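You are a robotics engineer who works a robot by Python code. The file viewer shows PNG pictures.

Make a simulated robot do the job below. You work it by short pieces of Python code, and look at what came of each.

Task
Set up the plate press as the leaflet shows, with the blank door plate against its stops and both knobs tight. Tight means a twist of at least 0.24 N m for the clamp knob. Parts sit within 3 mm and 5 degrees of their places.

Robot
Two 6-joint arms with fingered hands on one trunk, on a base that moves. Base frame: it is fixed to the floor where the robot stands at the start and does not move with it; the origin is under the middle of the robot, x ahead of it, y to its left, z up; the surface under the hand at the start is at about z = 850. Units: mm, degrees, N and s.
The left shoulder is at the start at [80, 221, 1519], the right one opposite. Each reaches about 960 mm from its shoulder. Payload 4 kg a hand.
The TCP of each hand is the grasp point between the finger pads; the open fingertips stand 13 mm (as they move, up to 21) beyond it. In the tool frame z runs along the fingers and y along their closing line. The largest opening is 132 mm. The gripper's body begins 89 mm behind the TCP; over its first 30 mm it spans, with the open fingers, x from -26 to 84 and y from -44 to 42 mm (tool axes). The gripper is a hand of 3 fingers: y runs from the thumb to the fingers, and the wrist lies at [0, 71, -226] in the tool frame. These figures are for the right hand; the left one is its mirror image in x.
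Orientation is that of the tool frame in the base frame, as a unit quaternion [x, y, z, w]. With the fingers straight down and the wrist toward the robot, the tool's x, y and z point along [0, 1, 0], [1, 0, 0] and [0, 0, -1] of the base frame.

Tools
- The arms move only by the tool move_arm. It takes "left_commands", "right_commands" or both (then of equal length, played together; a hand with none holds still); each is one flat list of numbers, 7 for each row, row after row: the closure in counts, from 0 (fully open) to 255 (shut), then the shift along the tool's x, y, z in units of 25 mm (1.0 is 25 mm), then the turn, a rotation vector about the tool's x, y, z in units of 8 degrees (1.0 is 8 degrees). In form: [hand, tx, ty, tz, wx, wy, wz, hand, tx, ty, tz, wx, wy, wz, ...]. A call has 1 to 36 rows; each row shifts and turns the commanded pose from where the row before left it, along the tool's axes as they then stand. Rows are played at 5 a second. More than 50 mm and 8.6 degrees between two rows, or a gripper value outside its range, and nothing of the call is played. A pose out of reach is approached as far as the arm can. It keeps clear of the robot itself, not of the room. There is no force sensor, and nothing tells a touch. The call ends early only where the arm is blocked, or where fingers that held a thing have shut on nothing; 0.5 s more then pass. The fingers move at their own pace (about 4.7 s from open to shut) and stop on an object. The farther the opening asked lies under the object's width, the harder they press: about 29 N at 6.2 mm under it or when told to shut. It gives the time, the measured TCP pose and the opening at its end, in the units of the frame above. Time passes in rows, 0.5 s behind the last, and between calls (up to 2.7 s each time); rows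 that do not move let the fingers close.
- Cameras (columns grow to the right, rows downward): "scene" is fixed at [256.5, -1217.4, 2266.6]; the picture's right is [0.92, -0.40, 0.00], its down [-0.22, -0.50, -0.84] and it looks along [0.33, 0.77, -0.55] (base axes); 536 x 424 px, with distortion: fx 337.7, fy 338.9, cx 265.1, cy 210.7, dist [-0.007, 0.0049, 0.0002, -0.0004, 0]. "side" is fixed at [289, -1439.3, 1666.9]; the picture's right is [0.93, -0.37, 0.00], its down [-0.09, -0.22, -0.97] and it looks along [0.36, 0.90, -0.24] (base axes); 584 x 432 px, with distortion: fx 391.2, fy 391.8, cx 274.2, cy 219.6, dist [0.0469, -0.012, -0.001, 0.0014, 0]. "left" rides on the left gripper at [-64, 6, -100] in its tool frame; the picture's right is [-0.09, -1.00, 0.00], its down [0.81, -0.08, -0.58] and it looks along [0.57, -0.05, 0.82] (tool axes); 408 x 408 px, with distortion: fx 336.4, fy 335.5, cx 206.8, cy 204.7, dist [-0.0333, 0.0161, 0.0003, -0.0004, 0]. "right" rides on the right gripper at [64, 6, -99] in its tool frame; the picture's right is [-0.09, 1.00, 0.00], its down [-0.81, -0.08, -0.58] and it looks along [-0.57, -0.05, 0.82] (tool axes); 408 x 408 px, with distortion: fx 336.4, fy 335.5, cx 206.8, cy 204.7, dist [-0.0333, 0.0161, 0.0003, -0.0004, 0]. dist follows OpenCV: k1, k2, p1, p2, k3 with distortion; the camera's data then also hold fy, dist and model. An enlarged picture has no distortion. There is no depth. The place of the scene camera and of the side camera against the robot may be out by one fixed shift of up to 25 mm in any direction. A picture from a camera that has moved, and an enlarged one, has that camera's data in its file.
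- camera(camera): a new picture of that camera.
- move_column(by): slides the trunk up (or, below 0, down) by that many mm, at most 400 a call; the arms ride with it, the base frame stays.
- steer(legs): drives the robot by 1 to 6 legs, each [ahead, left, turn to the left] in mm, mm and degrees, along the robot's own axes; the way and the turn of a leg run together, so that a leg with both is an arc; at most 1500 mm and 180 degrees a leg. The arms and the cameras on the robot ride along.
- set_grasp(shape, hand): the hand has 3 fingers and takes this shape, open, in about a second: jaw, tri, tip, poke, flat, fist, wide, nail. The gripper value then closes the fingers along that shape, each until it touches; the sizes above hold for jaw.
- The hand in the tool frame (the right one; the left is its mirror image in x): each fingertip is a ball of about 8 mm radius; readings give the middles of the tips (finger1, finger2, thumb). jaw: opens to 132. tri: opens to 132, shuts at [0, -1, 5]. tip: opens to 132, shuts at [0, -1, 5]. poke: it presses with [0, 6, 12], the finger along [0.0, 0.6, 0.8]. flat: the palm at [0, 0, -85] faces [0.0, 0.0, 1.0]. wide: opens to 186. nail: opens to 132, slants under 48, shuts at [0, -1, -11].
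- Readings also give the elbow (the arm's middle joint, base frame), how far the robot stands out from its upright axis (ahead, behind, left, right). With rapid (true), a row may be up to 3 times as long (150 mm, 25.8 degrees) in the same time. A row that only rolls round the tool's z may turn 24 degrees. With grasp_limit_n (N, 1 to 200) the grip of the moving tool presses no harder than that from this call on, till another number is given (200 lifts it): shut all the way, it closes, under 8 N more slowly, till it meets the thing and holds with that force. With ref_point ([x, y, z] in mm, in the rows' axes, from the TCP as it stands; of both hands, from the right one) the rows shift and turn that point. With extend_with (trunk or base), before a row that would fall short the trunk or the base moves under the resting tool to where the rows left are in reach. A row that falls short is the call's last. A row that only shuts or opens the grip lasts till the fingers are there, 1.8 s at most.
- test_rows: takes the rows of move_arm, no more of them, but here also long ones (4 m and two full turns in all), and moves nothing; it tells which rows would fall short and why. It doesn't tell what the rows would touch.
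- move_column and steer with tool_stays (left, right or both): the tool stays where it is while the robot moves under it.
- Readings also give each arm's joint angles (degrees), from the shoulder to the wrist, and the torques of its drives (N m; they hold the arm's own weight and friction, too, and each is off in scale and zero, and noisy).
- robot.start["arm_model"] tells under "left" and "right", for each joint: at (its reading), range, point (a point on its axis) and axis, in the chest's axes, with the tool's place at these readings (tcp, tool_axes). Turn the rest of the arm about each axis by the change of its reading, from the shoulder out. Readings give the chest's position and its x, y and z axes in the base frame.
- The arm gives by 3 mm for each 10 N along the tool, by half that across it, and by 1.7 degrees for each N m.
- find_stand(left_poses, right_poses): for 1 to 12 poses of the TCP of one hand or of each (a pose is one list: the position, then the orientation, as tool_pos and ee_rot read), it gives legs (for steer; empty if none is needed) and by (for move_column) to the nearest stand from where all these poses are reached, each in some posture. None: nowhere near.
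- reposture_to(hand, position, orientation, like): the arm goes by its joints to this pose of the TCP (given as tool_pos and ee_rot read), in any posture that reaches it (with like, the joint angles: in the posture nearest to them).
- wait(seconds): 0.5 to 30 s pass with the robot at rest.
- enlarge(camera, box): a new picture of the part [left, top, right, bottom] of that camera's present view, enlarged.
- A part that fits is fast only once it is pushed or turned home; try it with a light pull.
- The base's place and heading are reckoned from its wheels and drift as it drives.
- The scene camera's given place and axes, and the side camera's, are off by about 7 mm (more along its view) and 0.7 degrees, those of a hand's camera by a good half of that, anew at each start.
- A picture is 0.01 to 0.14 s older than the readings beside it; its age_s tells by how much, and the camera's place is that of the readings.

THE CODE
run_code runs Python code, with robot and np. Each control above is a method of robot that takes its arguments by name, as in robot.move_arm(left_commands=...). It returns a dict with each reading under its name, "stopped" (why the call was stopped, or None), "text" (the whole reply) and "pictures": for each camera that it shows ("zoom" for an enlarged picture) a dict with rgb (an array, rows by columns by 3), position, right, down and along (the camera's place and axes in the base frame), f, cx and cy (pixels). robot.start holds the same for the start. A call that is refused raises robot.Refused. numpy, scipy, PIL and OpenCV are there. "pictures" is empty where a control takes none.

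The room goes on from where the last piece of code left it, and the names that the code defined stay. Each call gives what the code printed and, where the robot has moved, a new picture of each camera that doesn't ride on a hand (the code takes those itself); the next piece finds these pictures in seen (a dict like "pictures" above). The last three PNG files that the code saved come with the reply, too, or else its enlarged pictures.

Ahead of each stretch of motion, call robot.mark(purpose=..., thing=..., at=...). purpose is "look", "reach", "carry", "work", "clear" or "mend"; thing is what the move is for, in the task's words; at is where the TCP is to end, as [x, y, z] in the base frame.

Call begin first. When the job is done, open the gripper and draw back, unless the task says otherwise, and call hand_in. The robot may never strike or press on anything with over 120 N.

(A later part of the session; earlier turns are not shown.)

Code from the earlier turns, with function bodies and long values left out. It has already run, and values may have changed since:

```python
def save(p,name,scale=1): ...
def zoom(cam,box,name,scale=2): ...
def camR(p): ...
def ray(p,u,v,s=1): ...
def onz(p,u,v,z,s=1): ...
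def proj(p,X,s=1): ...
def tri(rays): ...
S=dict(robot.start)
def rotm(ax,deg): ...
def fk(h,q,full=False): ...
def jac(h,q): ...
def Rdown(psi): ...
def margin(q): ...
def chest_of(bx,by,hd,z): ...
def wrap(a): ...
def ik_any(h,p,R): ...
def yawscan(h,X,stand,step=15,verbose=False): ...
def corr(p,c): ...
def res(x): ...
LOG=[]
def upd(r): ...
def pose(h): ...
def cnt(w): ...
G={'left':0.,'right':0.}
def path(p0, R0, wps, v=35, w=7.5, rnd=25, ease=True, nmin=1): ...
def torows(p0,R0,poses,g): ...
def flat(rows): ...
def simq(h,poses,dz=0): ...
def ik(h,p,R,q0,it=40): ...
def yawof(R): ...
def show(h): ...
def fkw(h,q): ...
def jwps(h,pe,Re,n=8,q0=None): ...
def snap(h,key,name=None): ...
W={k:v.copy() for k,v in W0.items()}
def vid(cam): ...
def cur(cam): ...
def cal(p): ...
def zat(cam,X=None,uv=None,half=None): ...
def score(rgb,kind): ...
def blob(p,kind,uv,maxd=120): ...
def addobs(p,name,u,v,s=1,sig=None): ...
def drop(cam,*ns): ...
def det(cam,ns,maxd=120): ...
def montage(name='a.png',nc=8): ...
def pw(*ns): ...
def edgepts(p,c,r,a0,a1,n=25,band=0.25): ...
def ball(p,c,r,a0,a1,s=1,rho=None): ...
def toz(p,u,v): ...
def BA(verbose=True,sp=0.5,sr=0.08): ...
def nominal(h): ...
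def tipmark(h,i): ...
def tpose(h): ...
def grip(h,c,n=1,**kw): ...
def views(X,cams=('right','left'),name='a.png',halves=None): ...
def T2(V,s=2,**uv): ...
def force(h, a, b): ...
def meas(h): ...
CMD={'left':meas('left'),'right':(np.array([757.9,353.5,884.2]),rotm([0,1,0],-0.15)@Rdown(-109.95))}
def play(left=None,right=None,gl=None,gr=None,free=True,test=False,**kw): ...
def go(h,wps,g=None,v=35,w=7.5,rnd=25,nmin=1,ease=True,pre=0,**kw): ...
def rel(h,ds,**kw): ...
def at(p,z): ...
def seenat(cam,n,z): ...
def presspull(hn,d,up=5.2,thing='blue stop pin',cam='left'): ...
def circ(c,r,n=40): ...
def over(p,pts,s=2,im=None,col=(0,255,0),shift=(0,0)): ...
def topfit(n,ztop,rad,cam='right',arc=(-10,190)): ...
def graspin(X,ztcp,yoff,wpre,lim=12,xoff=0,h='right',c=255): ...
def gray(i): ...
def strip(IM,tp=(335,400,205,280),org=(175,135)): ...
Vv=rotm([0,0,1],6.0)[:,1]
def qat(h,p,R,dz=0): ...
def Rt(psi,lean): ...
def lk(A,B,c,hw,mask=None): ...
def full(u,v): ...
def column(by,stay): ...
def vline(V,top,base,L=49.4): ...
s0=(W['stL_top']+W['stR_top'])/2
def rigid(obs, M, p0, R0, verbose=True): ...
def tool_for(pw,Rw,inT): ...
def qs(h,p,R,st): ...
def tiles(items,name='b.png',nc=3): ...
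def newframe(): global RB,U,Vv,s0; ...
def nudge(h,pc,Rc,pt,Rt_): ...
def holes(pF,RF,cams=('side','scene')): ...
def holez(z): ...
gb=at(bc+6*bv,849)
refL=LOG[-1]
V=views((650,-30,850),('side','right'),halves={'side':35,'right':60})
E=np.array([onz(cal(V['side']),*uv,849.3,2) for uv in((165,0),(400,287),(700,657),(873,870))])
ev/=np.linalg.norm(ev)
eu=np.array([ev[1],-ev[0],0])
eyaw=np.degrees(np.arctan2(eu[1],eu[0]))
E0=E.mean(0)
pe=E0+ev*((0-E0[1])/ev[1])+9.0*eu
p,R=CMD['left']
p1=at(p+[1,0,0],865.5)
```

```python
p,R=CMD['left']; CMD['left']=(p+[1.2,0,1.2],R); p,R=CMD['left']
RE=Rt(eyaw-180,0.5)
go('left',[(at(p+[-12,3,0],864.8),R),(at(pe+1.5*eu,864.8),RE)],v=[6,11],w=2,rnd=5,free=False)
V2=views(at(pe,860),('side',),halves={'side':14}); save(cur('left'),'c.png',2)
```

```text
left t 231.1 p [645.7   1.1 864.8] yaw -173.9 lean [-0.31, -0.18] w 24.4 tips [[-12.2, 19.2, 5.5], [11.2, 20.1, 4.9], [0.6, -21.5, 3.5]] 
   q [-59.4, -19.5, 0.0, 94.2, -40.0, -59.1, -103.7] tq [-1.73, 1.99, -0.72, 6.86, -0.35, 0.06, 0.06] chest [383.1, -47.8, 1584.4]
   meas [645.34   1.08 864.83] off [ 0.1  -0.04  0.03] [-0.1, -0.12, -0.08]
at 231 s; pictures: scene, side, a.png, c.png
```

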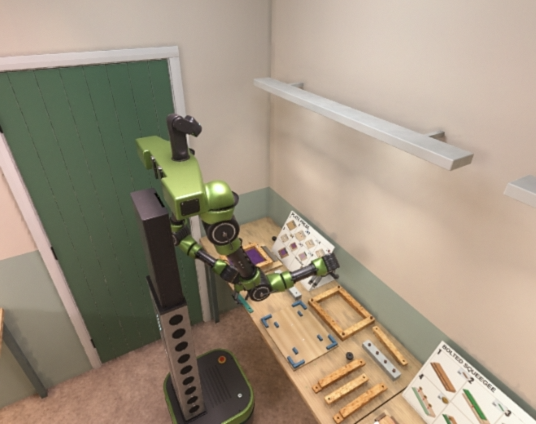

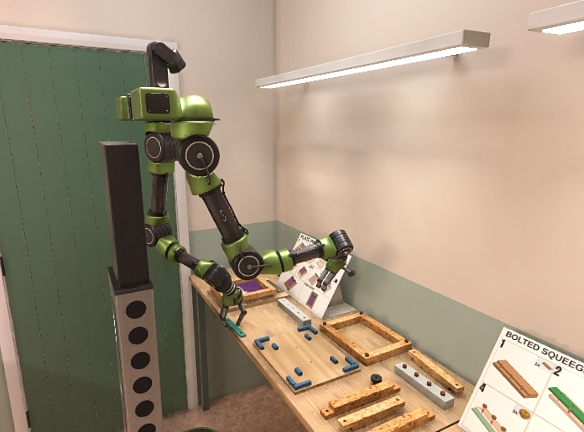

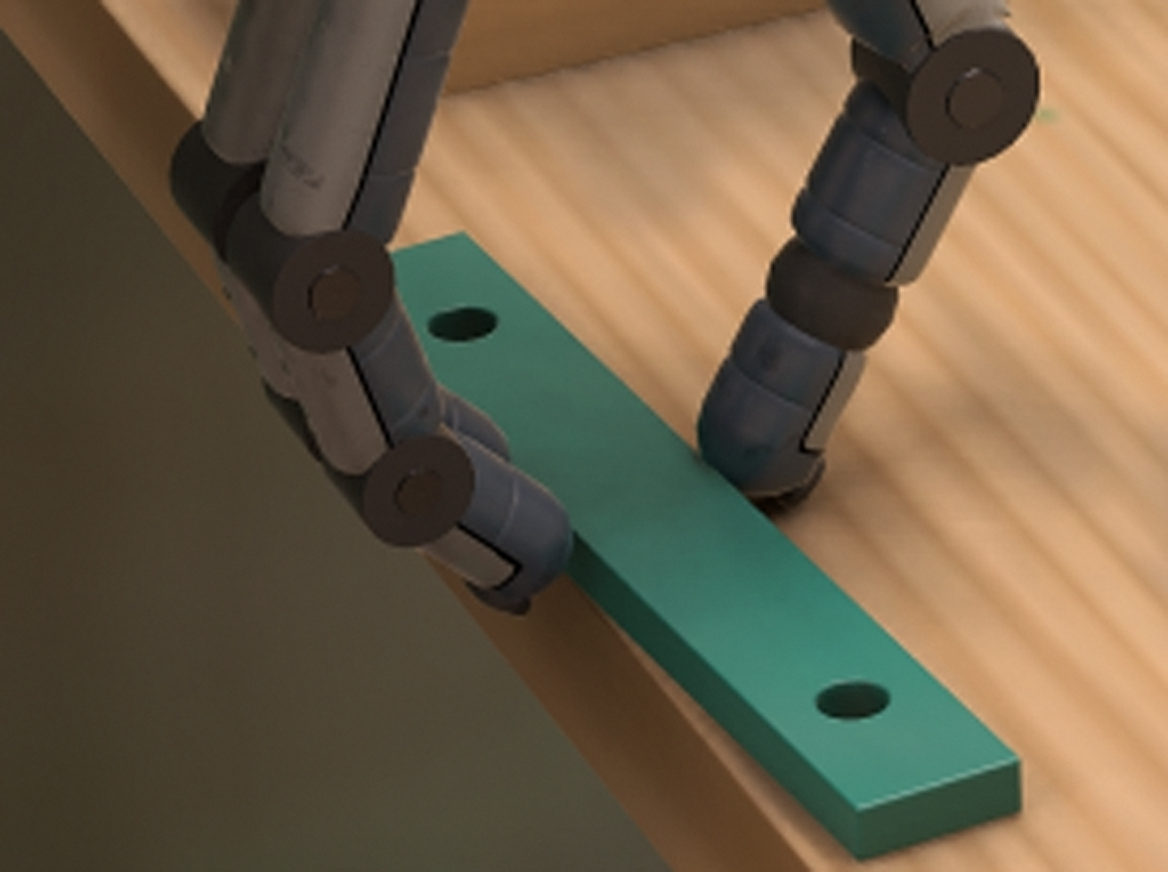

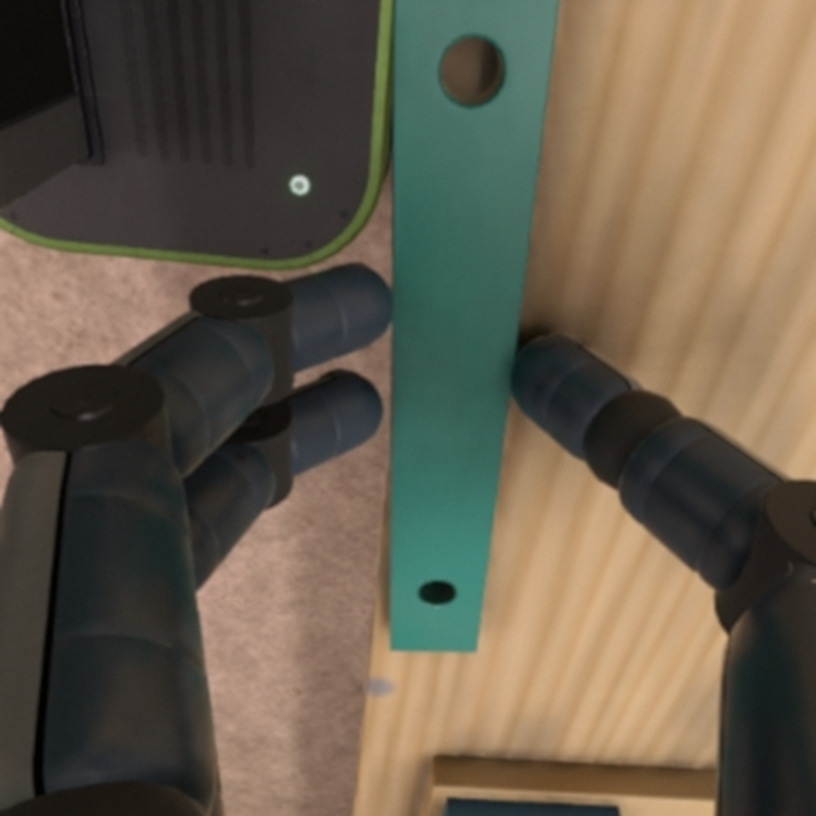

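```python
lf=cur('left'); tp,R=tpose('left')
hs=[onz(cal(lf),*uv,857.6,2) for uv in((472,71),(437,592.5))]; hs2=[onz(cal(V2['side']),*uv,857.6,2) for uv in((462.5,324.5),(853,700))]
for X,Y in zip(hs,hs2): print(R.T@(X-tp),(X-E0)@eu,(Y-E0)@eu)
cb=(hs[0]+hs[1])/2; along=(cb-tp)@ev+4.5
RE=Rt(eyaw-180,-7); p=CMD['left'][0]; pg=at(p+along*ev-3.3*eu,859.5); print(pg)
refL=LOG[-1]
ps=[CMD['left']]+path(*CMD['left'],[(at(p+along*ev-1.5*eu,864.8),None),(pg,RE)],v=4,w=2,rnd=2)
play(left=ps,gl=cnt(28),free=False)
print(force('left',refL,LOG[-1]))
V2=views(at(pe,860),('side',),halves={'side':14}); save(cur('left'),'c.png',2)
```

```text
[-52.27   2.61   7.19] 7.826847011497344 7.00125432365537
[68.72 -5.88  7.31] 16.099646778068493 16.1309007485432
[642.36  -2.95 859.5 ]
left t 233.1 p [641.6  -5.1 861.7] yaw -174.0 lean [7.26, 0.54] w 28.1 tips [[-11.7, 22.2, 4.8], [11.7, 21.5, 5.2], [-0.1, -24.4, 3.7]] 
   q [-67.3, -20.2, 0.0, 92.0, -50.7, -61.4, -90.7] tq [-1.59, 0.38, -0.28, 4.55, 0.22, -0.35, 0.02] chest [382.9, -48.4, 1583.7]
   meas [641.91  -4.76 861.4 ] off [-0.45 -1.81  1.9 ] [-0.12, -0.27, -0.17]
[ 1.31 -1.23  4.61]
at 233 s; pictures: scene, side, a.png, c.png
```

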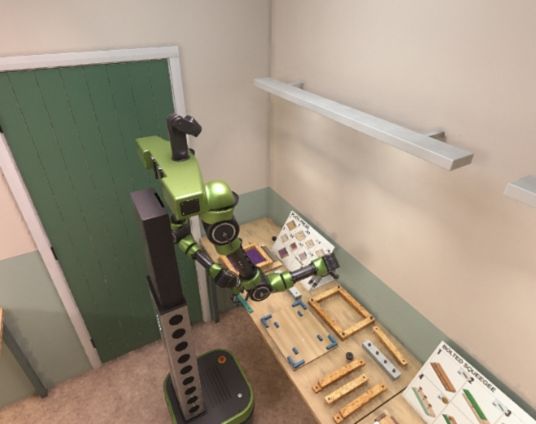

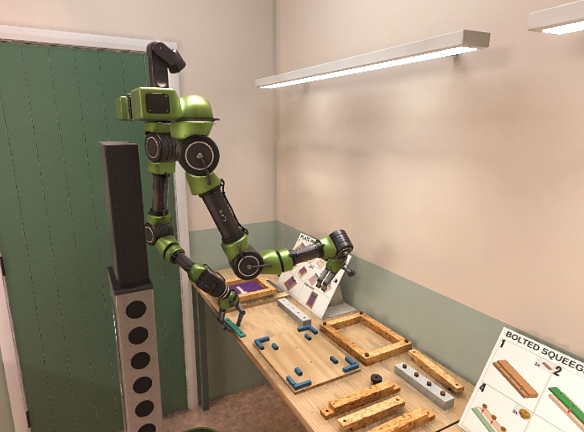

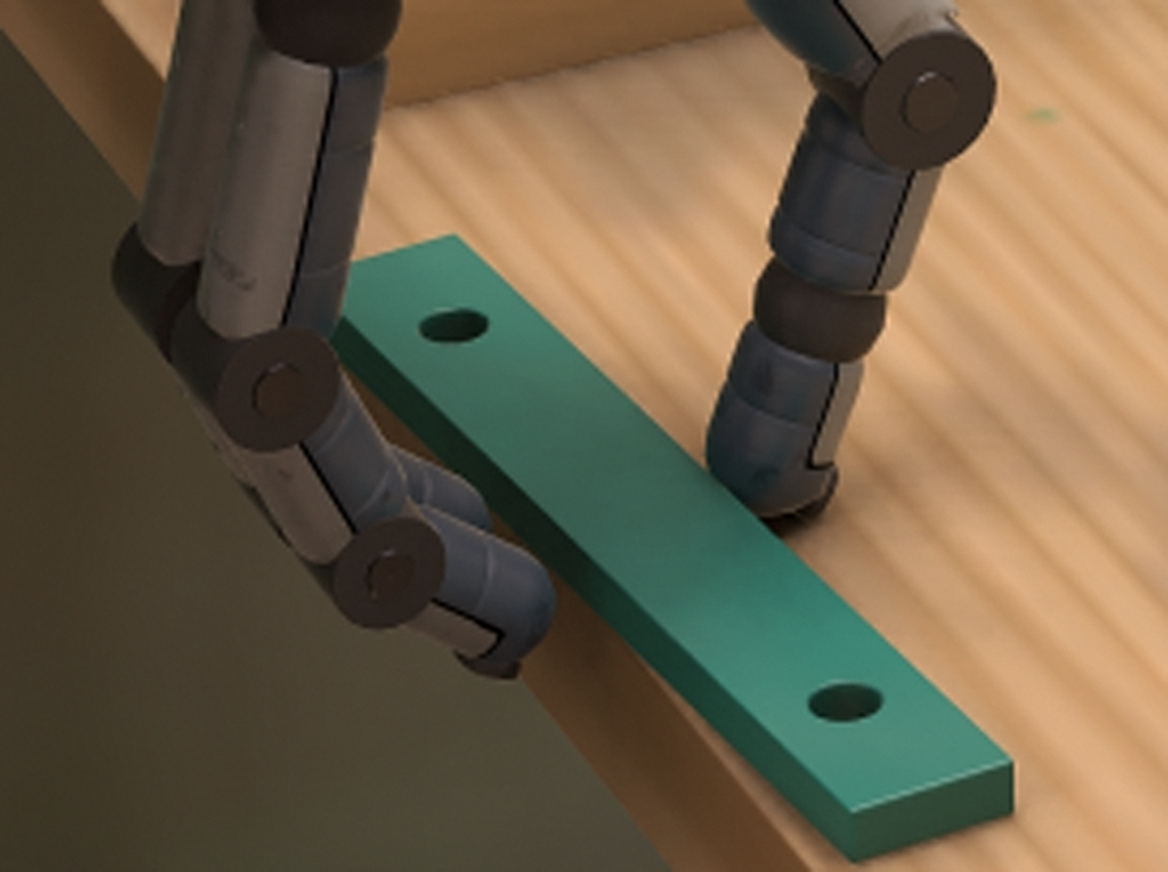

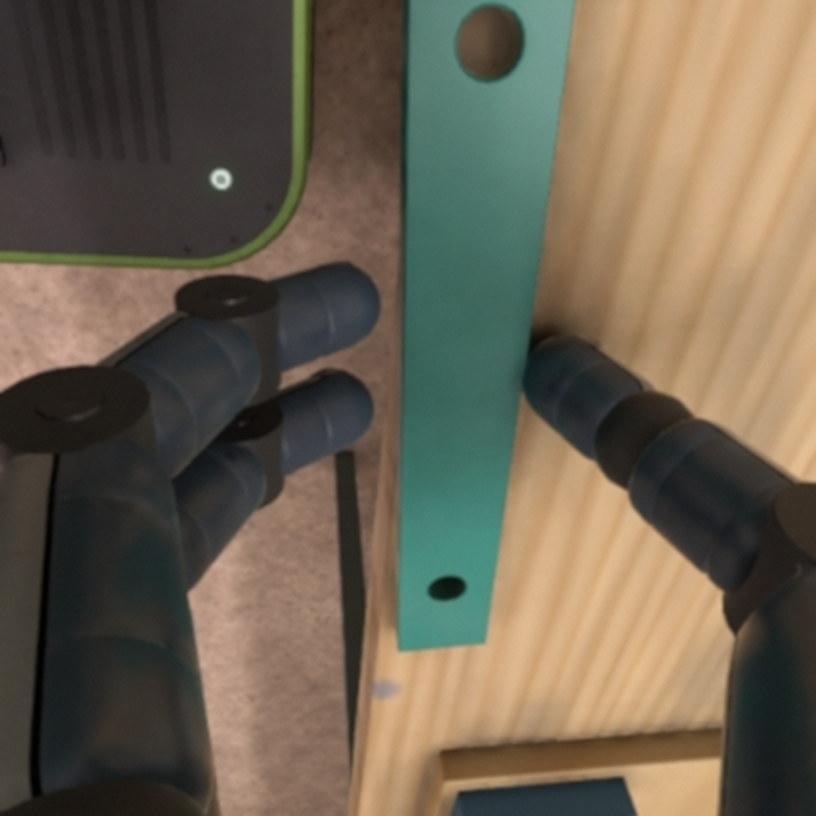

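```python
p,R=CMD['left']; p=p+[0,0,-0.6]
play(left=[(p,R),(p,R)],gl=255,free=False,grasp_limit_n=14)
print(force('left',refL,LOG[-1]))
V2=views(at(pe,860),('side',),halves={'side':14}); save(cur('left'),'c.png',2)
```

```text
left t 234.7 p [642.5  -3.9 861.3] yaw -174.0 lean [7.26, 0.54] w 21.3 tips [[-12.5, 14.5, 4.8], [11.7, 14.8, 4.7], [-0.6, -21.6, 3.3]] 
   q [-67.3, -20.1, 0.0, 91.8, -50.8, -61.4, -90.7] tq [-0.97, 1.21, -0.42, 5.03, 0.45, 0.12, 0.01] chest [383.2, -48.4, 1583.6]
   meas [642.12  -4.54 860.19] off [-0.24 -1.59  1.29] [-0.13, -0.29, -0.13]
[1.13 0.29 6.07]
at 235 s; pictures: scene, side, a.png, c.png
```

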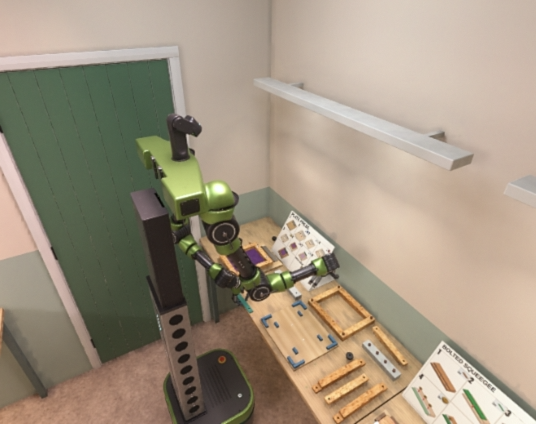

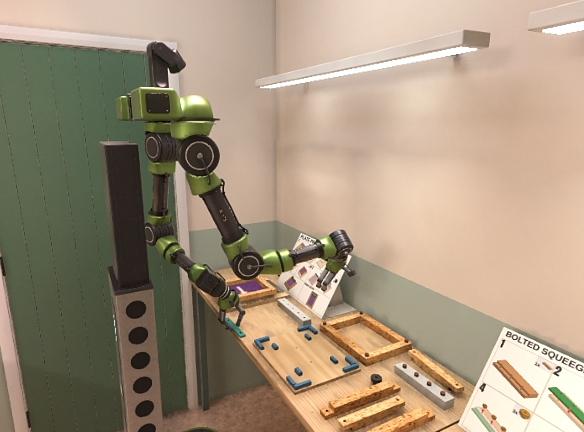

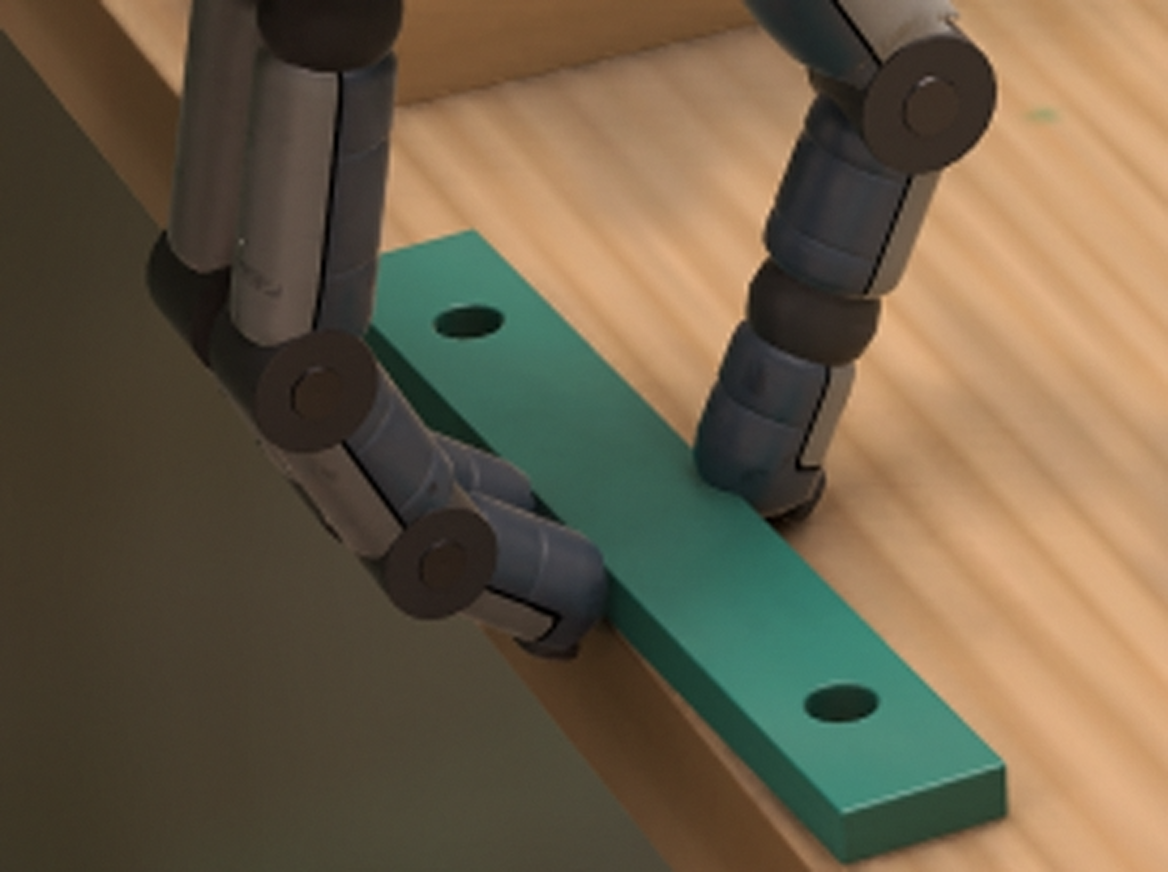

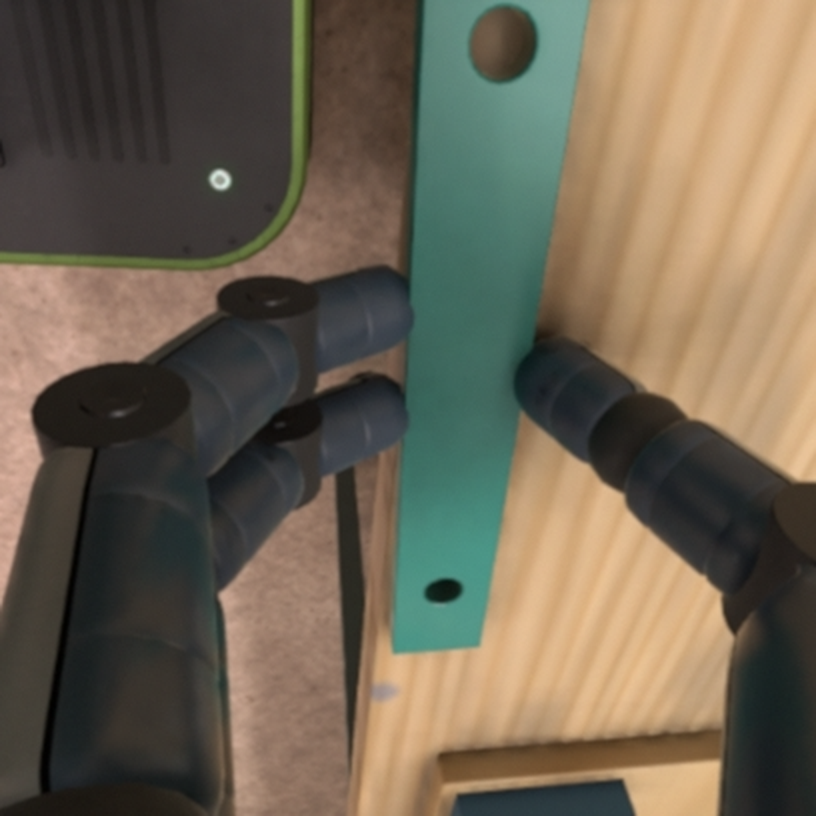

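```python
robot.mark(purpose='carry',thing='clamp bar',at=at(s0+4.5*Vv,918).tolist())
rel('left',[(0,0,9),np.array([0,0,15])+14*eu],v=4,rnd=3,free=False)
V2=views(at(pe+14*eu,870),('side',),halves={'side':14}); save(cur('left'),'c.png',2)
```

```text
left t 236.9 p [655.7  -1.9 873.4] yaw -173.9 lean [7.02, 0.62] w 20.7 tips [[-12.5, 14.5, 4.8], [11.7, 14.8, 4.7], [-0.1, -20.5, 3.3]] 
   q [-63.8, -20.1, 0.0, 94.2, -49.2, -60.3, -95.4] tq [-0.55, 2.66, -0.72, 6.75, -0.64, 0.13, 0.0] chest [383.2, -48.3, 1583.6]
   meas [656.03  -1.94 872.74] off [-0.25 -0.49 -1.16] [-0.13, 0.02, -0.07]
at 237 s; pictures: scene, side, a.png, c.png
```

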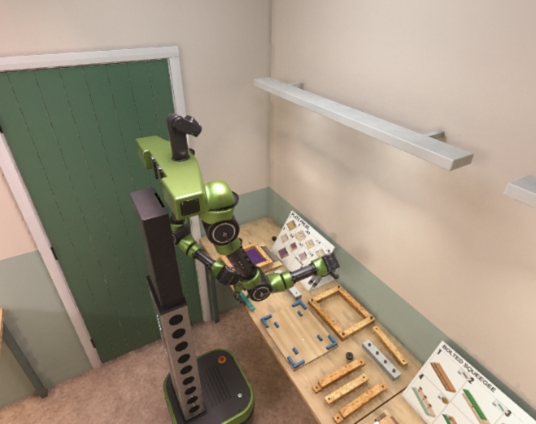

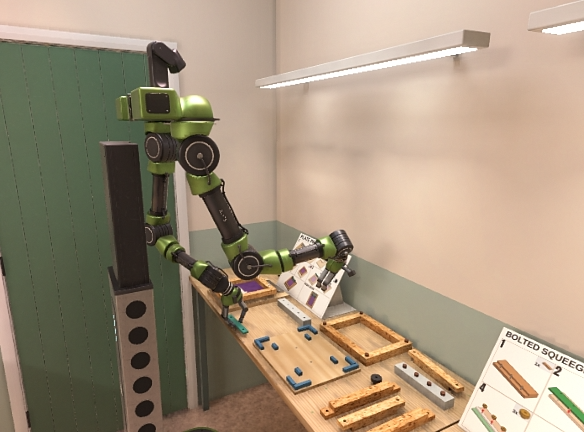

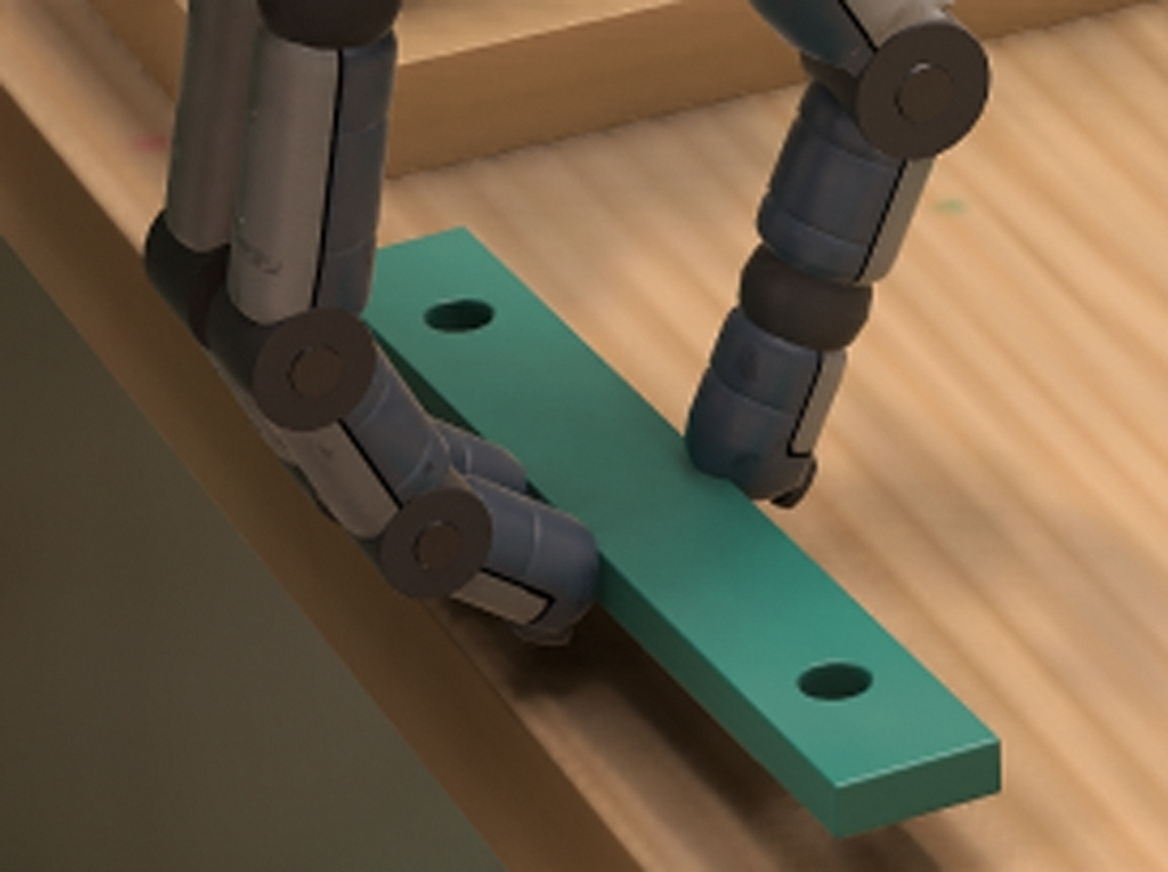

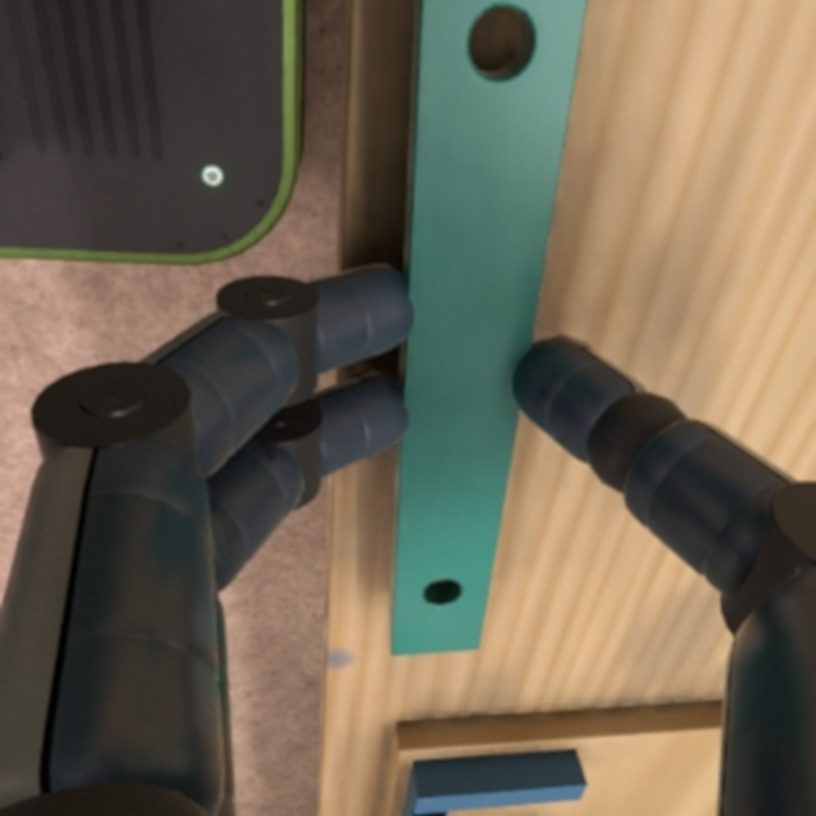

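```python
lf=cur('left'); tp,R=tpose('left'); VV={'left':lf,'side':V2['side']}
h1,e1=T2(VV,left=(502,43),side=(459.5,315)); h2,e2=T2(VV,left=(442.5,591.5),side=(835,680.5)); print(h1,e1,h2,e2,np.linalg.norm(h1-h2))
BM={'h1':np.array([0,60,0.]),'h2':np.array([0,-60,0.]),'c1':np.array([12,85,0.]),'c2':np.array([12,-85,0.]),'c3':np.array([-12,-85,0.]),'c2b':np.array([12,-85,-8.]),'c3b':np.array([-12,-85,-8.])}
sd=V2['side']
pB,RBr=rigid([(lf,'h1',502,43,2),(lf,'h2',442.5,591.5,2),(lf,'c2',479,649.5,2),(lf,'c3',392,655.5,2),(sd,'h1',459.5,315,2),(sd,'h2',835,680.5,2),(sd,'c1',464,227,2),(sd,'c2',1000,739,2),(sd,'c3',835,787,2),(sd,'c2b',1001,790,2),(sd,'c3b',837,839,2)],BM,(h1+h2)/2,rotm([0,0,1],8))
BinT=(R.T@(pB-tp),R.T@RBr); print(BinT[0])
p1,R1=tool_for(at(s0,922+8+10),rotm([0,0,1],6.2),BinT); print(p1,yawof(R1),np.degrees(R1[:2,2]))
p,Rc=CMD['left']
ps=path(p,Rc,[(at(p+[45,15,0],940),R1),(at(p1+[-20,-20,0],948),R1),(p1,R1)],v=[15,22,10],w=3,rnd=25)
print(len(ps)); print(simq('left',ps)[[5,10,15,-3,-1]]); play(left=ps+[(p1-[0,0,27],R1)],test=True)
```

```text
[651.37  54.72 867.83] [0.39 0.39] [669.83 -64.72 869.64] [0.08 0.08] 120.87162133749847
p [660.43  -5.04 868.78] yaw,pitch,roll [ 8.94  0.12 -0.86] res [('left', 'h1', 0.8), ('left', 'h2', 0.3), ('left', 'c2', 0.3), ('left', 'c3', 0.1), ('side', 'h1', 0.3), ('side', 'h2', 0.3), ('side', 'c1', 0.5), ('side', 'c2', 0.4), ('side', 'c3', 0.3), ('side', 'c2b', 0.3), ('side', 'c3b', 0.2)]
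[ 3.51 -3.41  4.05]
[878.36 286.25 943.65] -176.76792013291407 [6.88 1.14]
24
[[ -51.9   -20.89  105.05  -41.62  -57.91 -115.95    0.     41.95]
 [ -27.69  -21.3   107.04  -26.86  -45.26 -142.83    0.01   29.17]
 [  -4.9   -15.35  102.99   -3.7   -40.92 -175.91    0.     -3.91]
 [   9.72   -4.35   92.74   12.15  -42.78 -197.75    0.    -25.75]
 [  10.49   -3.02   91.11   13.01  -42.64 -198.96    0.01  -26.96]]
25 rows; left hand would fall short: row 16, 17, 18, 19, 20, 21, 23 (row 16: joint 6 at its end (1 is at the shoulder); short by 8.0 mm and 0.0 degrees; another posture of the arm reaches the last pose; with extend_with the robot looks for a place from which the rows are in reach)
left fingertips at the last pose, as now bent (base frame): [[862.0, 297.0, 909.0], [865.0, 273.0, 909.0], [898.0, 287.0, 915.0]]
at 237 s; pictures: scene, side
```

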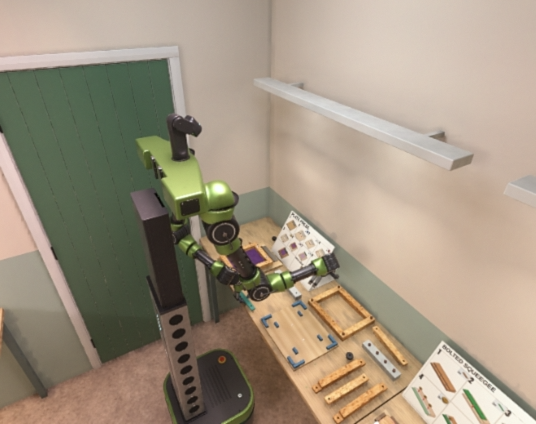

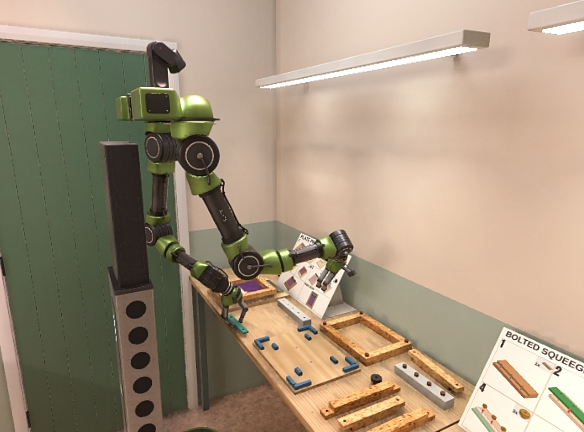

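```python
st=(330,225,5.7,1584); print(qs('left',p1,R1,st),qs('left',p1-[0,0,30],R1,st))
RK=Rdown(-171); k2=W['k2']; gk=at(k2-1.0*RK[:,1],871.5)
robot.mark(purpose='reach',thing='clamp knob',at=gk.tolist())
upd(robot.set_grasp(shape='tri',hand='right')); G['right']=0
CMD['right']=meas('right')
ps=path(*CMD['right'],[(at(gk+[0,15,0],950),RK),(at(gk,903),RK)],v=[28,12],w=5,rnd=30); print(len(ps),simq('right',ps)[[-6,-1]])
play(right=ps,gr=cnt(46),grasp_limit_n=16)
V=views(at(k2,880),('side','scene'),halves={'side':16,'scene':16}); save(cur('right'),'c.png',2); show('left')
```

```text
[ -29.64    8.22   78.17  -28.14  -46.59 -140.92] [ -29.64    9.34   71.61  -30.9   -41.85 -137.08]
19 [[ 35.83  19.95  63.98  29.71 -54.9  129.72   0.    42.28]
 [ 37.65  24.75  49.16  34.9  -47.37 120.92   0.04  47.16]]
right t 242.8 p [ 979.4 -519.7  901.9] yaw -171.2 lean [-0.1, 0.24] w 44.1 tips [[12.2, 31.4, 5.2], [-12.3, 31.9, 6.0], [0.1, -32.0, 4.3]] 
   q [37.9, 23.6, 0.0, 51.1, 35.0, -48.2, 121.3] tq [2.6, 24.34, 1.16, 8.4, 0.45, 0.28, 0.28] chest [382.6, -49.2, 1583.4]
   meas [ 979.29 -519.98  901.79] off [-1.79  0.37 -1.21] [0.26, 0.07, -0.15]
left t 242.8 p [655.9  -2.1 873.6] yaw -173.9 lean [7.02, 0.62] w 20.1 tips [[-12.5, 14.5, 4.8], [11.7, 14.8, 4.7], [-0.3, -21.8, 4.0]] 
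   q [-63.7, -20.2, 0.0, 94.3, -49.2, -60.3, -95.4] tq [-1.39, 2.47, -0.47, 7.37, -0.57, 0.11, 0.07] chest [382.6, -49.2, 1583.4]
at 243 s; pictures: scene, side, a.png, b.png, c.png
```

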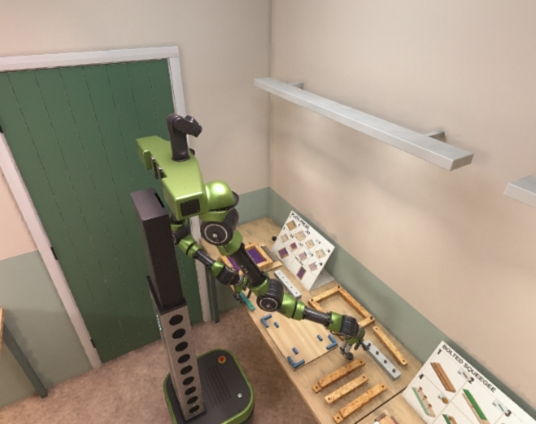

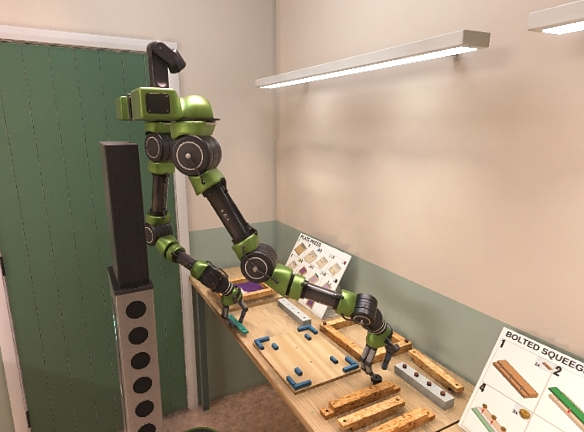

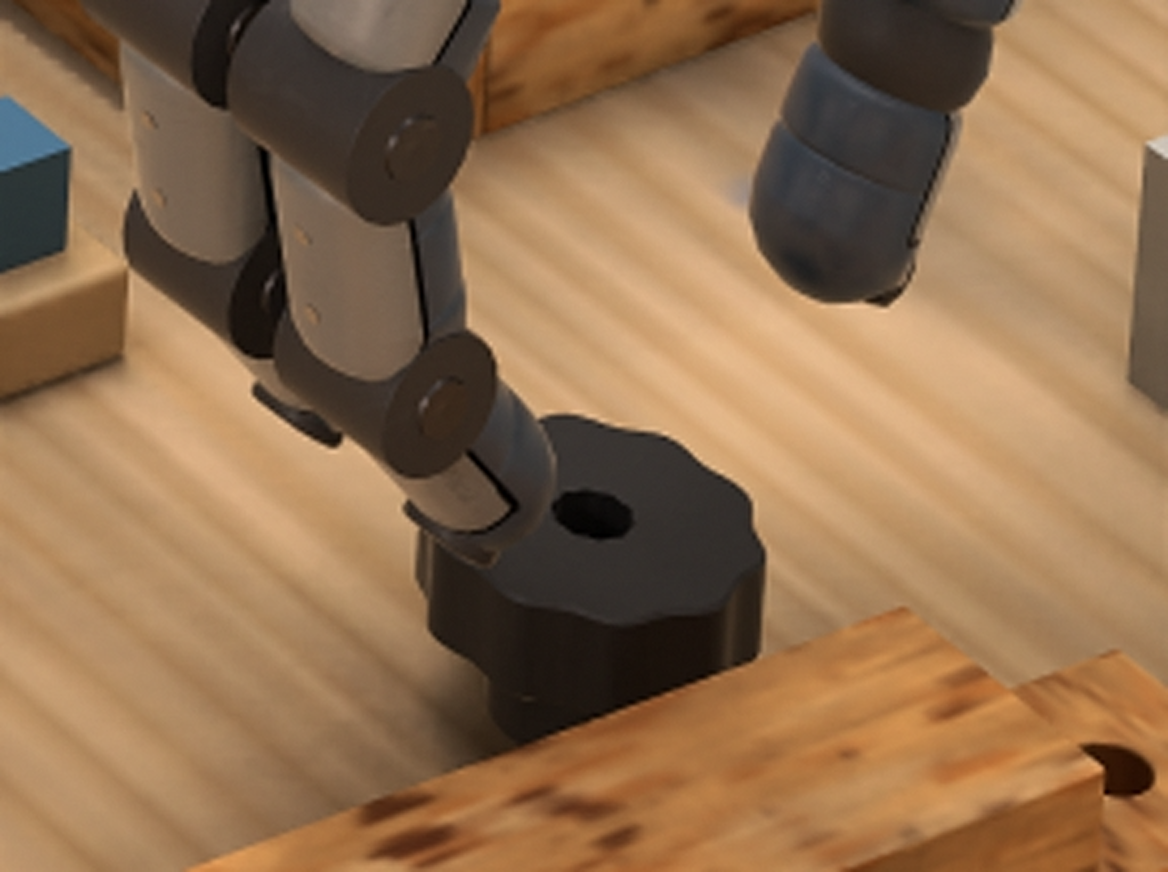

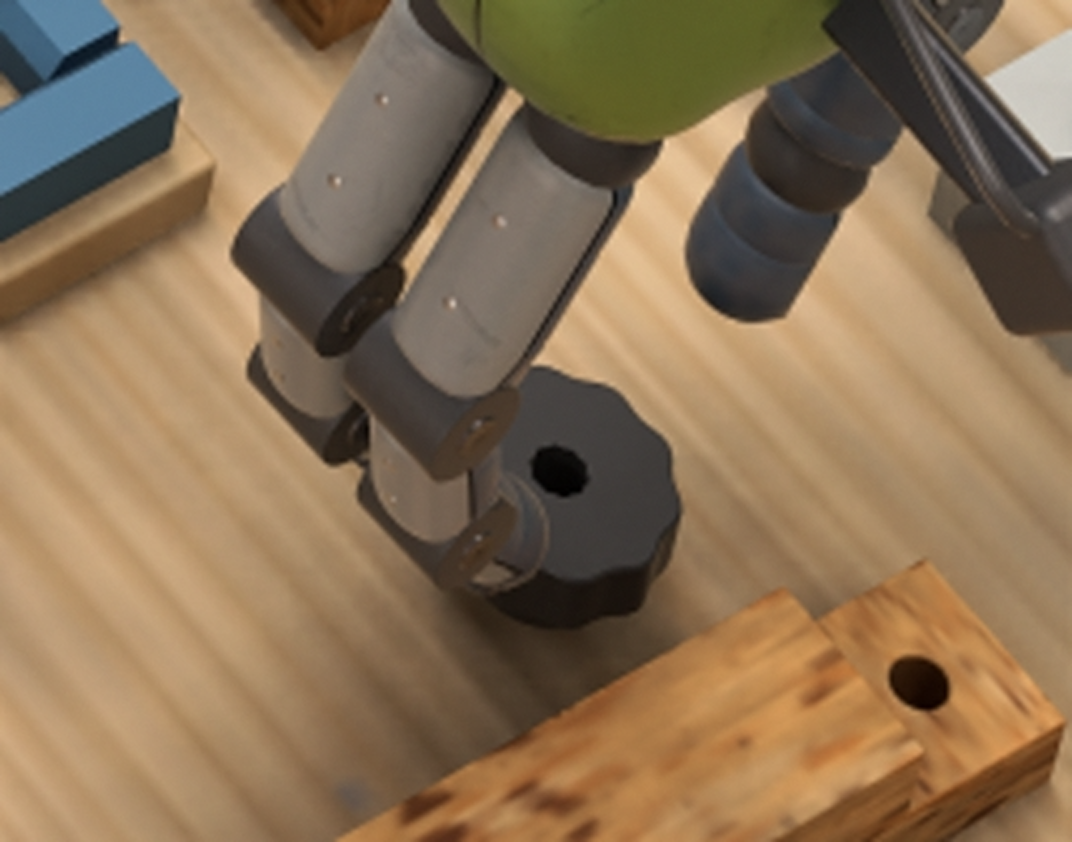

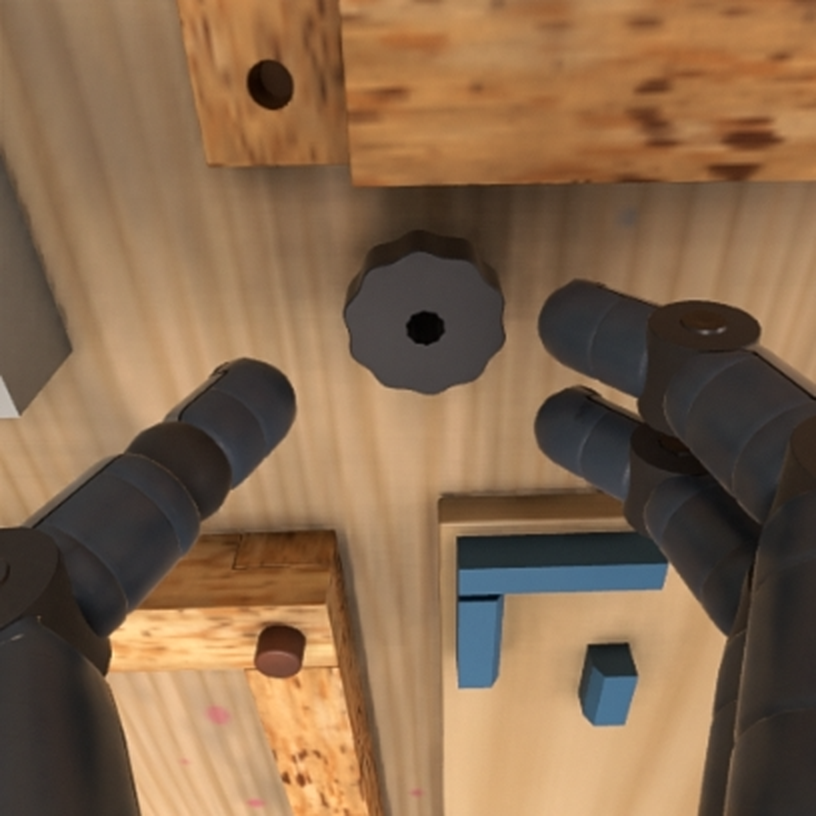

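```python
rc=cur('right'); tp,R=tpose('right'); V['right']=rc
Xk=onz(cal(rc),425.5,328,874,2); print(Xk,k2,T2(V,right=(425.5,328),side=(593,514),scene=(559,471)))
X,e=T2(V,side=(833,218),scene=(748,260)); print('thumb',X,e,X-(tp+R@S['right_fingertips'][2]))
print('knob in tool',R.T@(Xk-tp),'by fixed cams',R.T@(k2-X)+S['right_fingertips'][2])
```

```text
[ 977.41 -521.22  874.  ] [ 980.09 -520.51  874.06] (array([ 978.03, -522.68,  876.79]), array([0.45, 0.62, 0.78]))
thumb [1013.48 -514.72  897.63] [0.34 0.34] [2.63 0.52 0.2 ]
knob in tool [ 0.93  1.97 27.72] by fixed cams [ 0.75  1.89 27.86]
at 243 s; pictures: none, as the robot has not moved
```

```python
graspin(Xk,871.0,1.0,46,lim=16,h='right')
V=views(at(k2,872),('side',),halves={'side':14,'scene':16}); save(cur('right'),'c.png',2); save(cur('left'),'b.png',2)
```

```text
d [ -0.83  -0.94 -31.12]
right t 246.0 p [ 979.4 -519.1  870.9] yaw -171.1 lean [-0.04, 0.48] w 28.7 tips [[12.3, 23.9, 5.0], [-12.2, 22.8, 5.1], [0.2, -21.4, 3.7]] 
   q [38.0, 27.4, 0.0, 39.2, 40.0, -41.8, 114.2] tq [2.41, 25.64, 0.34, 7.19, 0.58, 0.32, 0.08] chest [382.6, -49.2, 1583.4]
   meas [ 979.7  -519.79  871.23] off [ 0.17  1.35 -0.16] [0.27, 0.05, -0.04]
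at 246 s; pictures: scene, side, a.png, c.png, b.png
```

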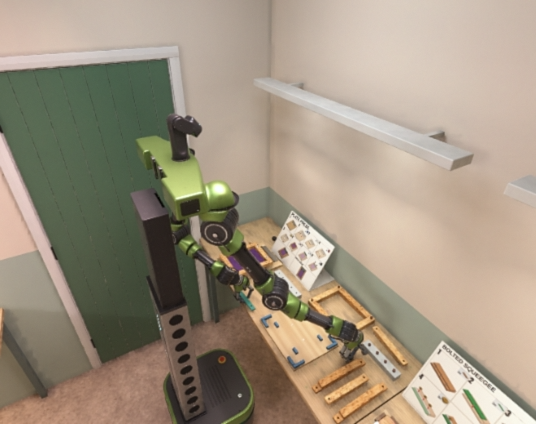

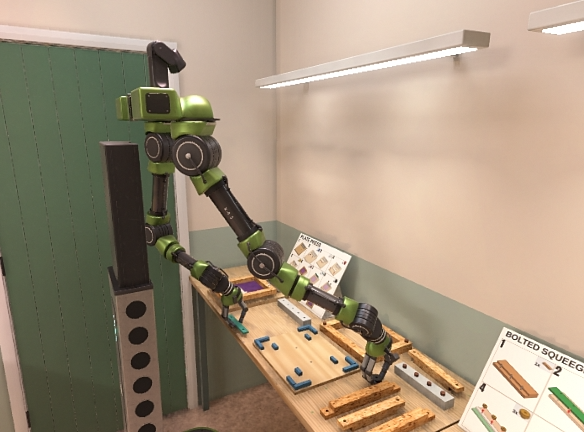

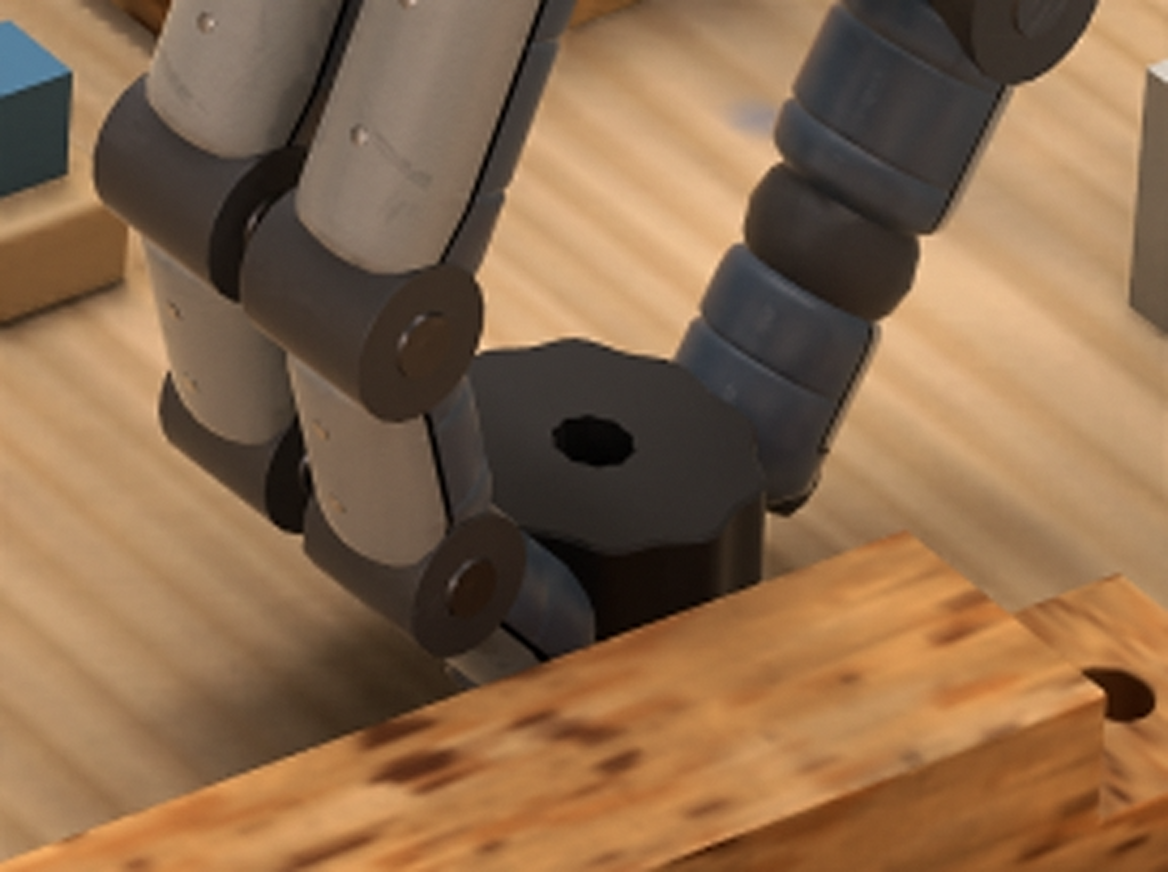

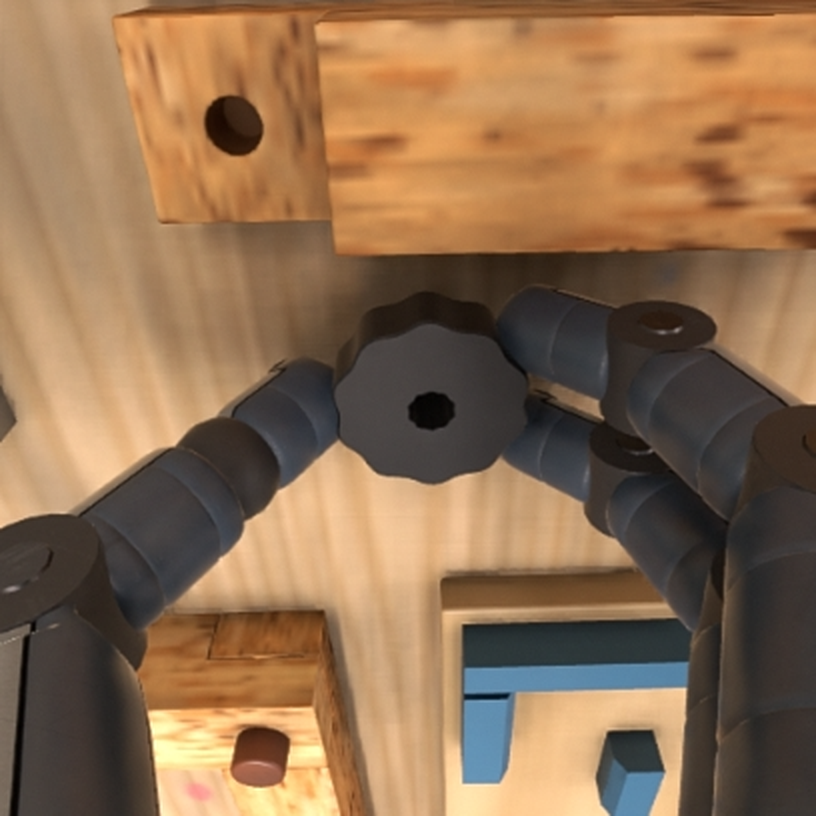

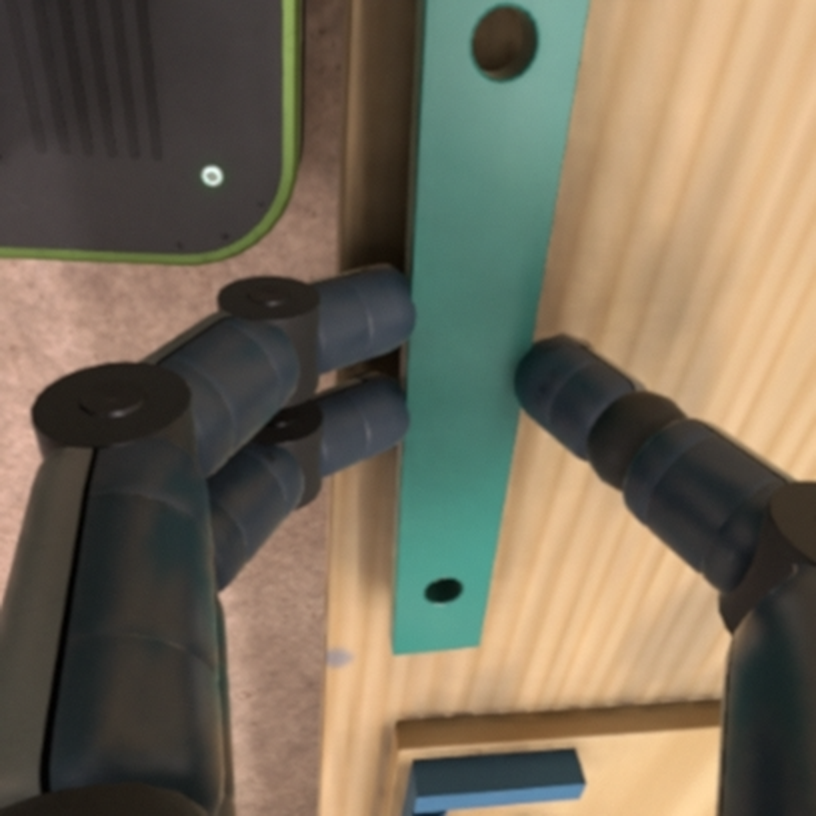

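```python
rc=cur('right'); tp,R=tpose('right'); KinR=R.T@(onz(cal(rc),431.5,411,874,2)-tp); print('knob top in tool',KinR); RKgrip=R.copy(); imK0=rc
robot.mark(purpose='carry',thing='clamp bar',at=at(p1,920).tolist())
leg=np.array([-26,273,0.]); disp=rotm([0,0,1],5.7)@leg
p,Rc=CMD['left']; pl=path(p,Rc,[(at(p+[60,3,0],935),R1),(at(p1-disp,952),R1)],v=[14,20],w=3,rnd=30)
p,Rc=CMD['right']; pr=path(p,Rc,[(at(p+[0,3,0],925),None),(np.array([900,60,1010.])-disp,None)],v=[12,26],rnd=20)
print(len(pl),len(pr)); play(left=pl,right=pr)
save(cur('right'),'c.png',2); save(cur('left'),'b.png',2)
```

```text
knob top in tool [ 0.5   2.5  -2.59]
19 19
Traceback (most recent call last):
  File "code136", line 6, in <module>
    print(len(pl),len(pr)); play(left=pl,right=pr)
                            ~~~~^^^^^^^^^^^^^^^^^^
  File "code31", line 15, in play
    if 'fall short' in t and 'extend_with' not in kw: raise RuntimeError(t)
                                                      ^^^^^^^^^^^^^^^^^^^^^
RuntimeError: right hand would fall short: row 18 (row 18: joint 6 at its end (1 is at the shoulder); short by 16.0 mm and 0.0 degrees; no clear posture reaches the last pose from here; it does with the base 71.0 mm ahead and 71.0 to the left; it does with the tool turned by [-15.0, -2.0, 0.0] degrees about the base axes; with extend_with the robot looks for a place from which the rows are in reach)
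left fingertips at the last pose, as now bent (base frame): [[916.0, 28.0, 945.0], [918.0, 4.0, 944.0], [953.0, 18.0, 950.0]]
right fingertips at the last pose, as now bent (base frame): [[930.0, -223.0, 1006.0], [928.0, -199.0, 1006.0], [973.0, -204.0, 1008.0]]
at 246 s; pictures: scene, side
```

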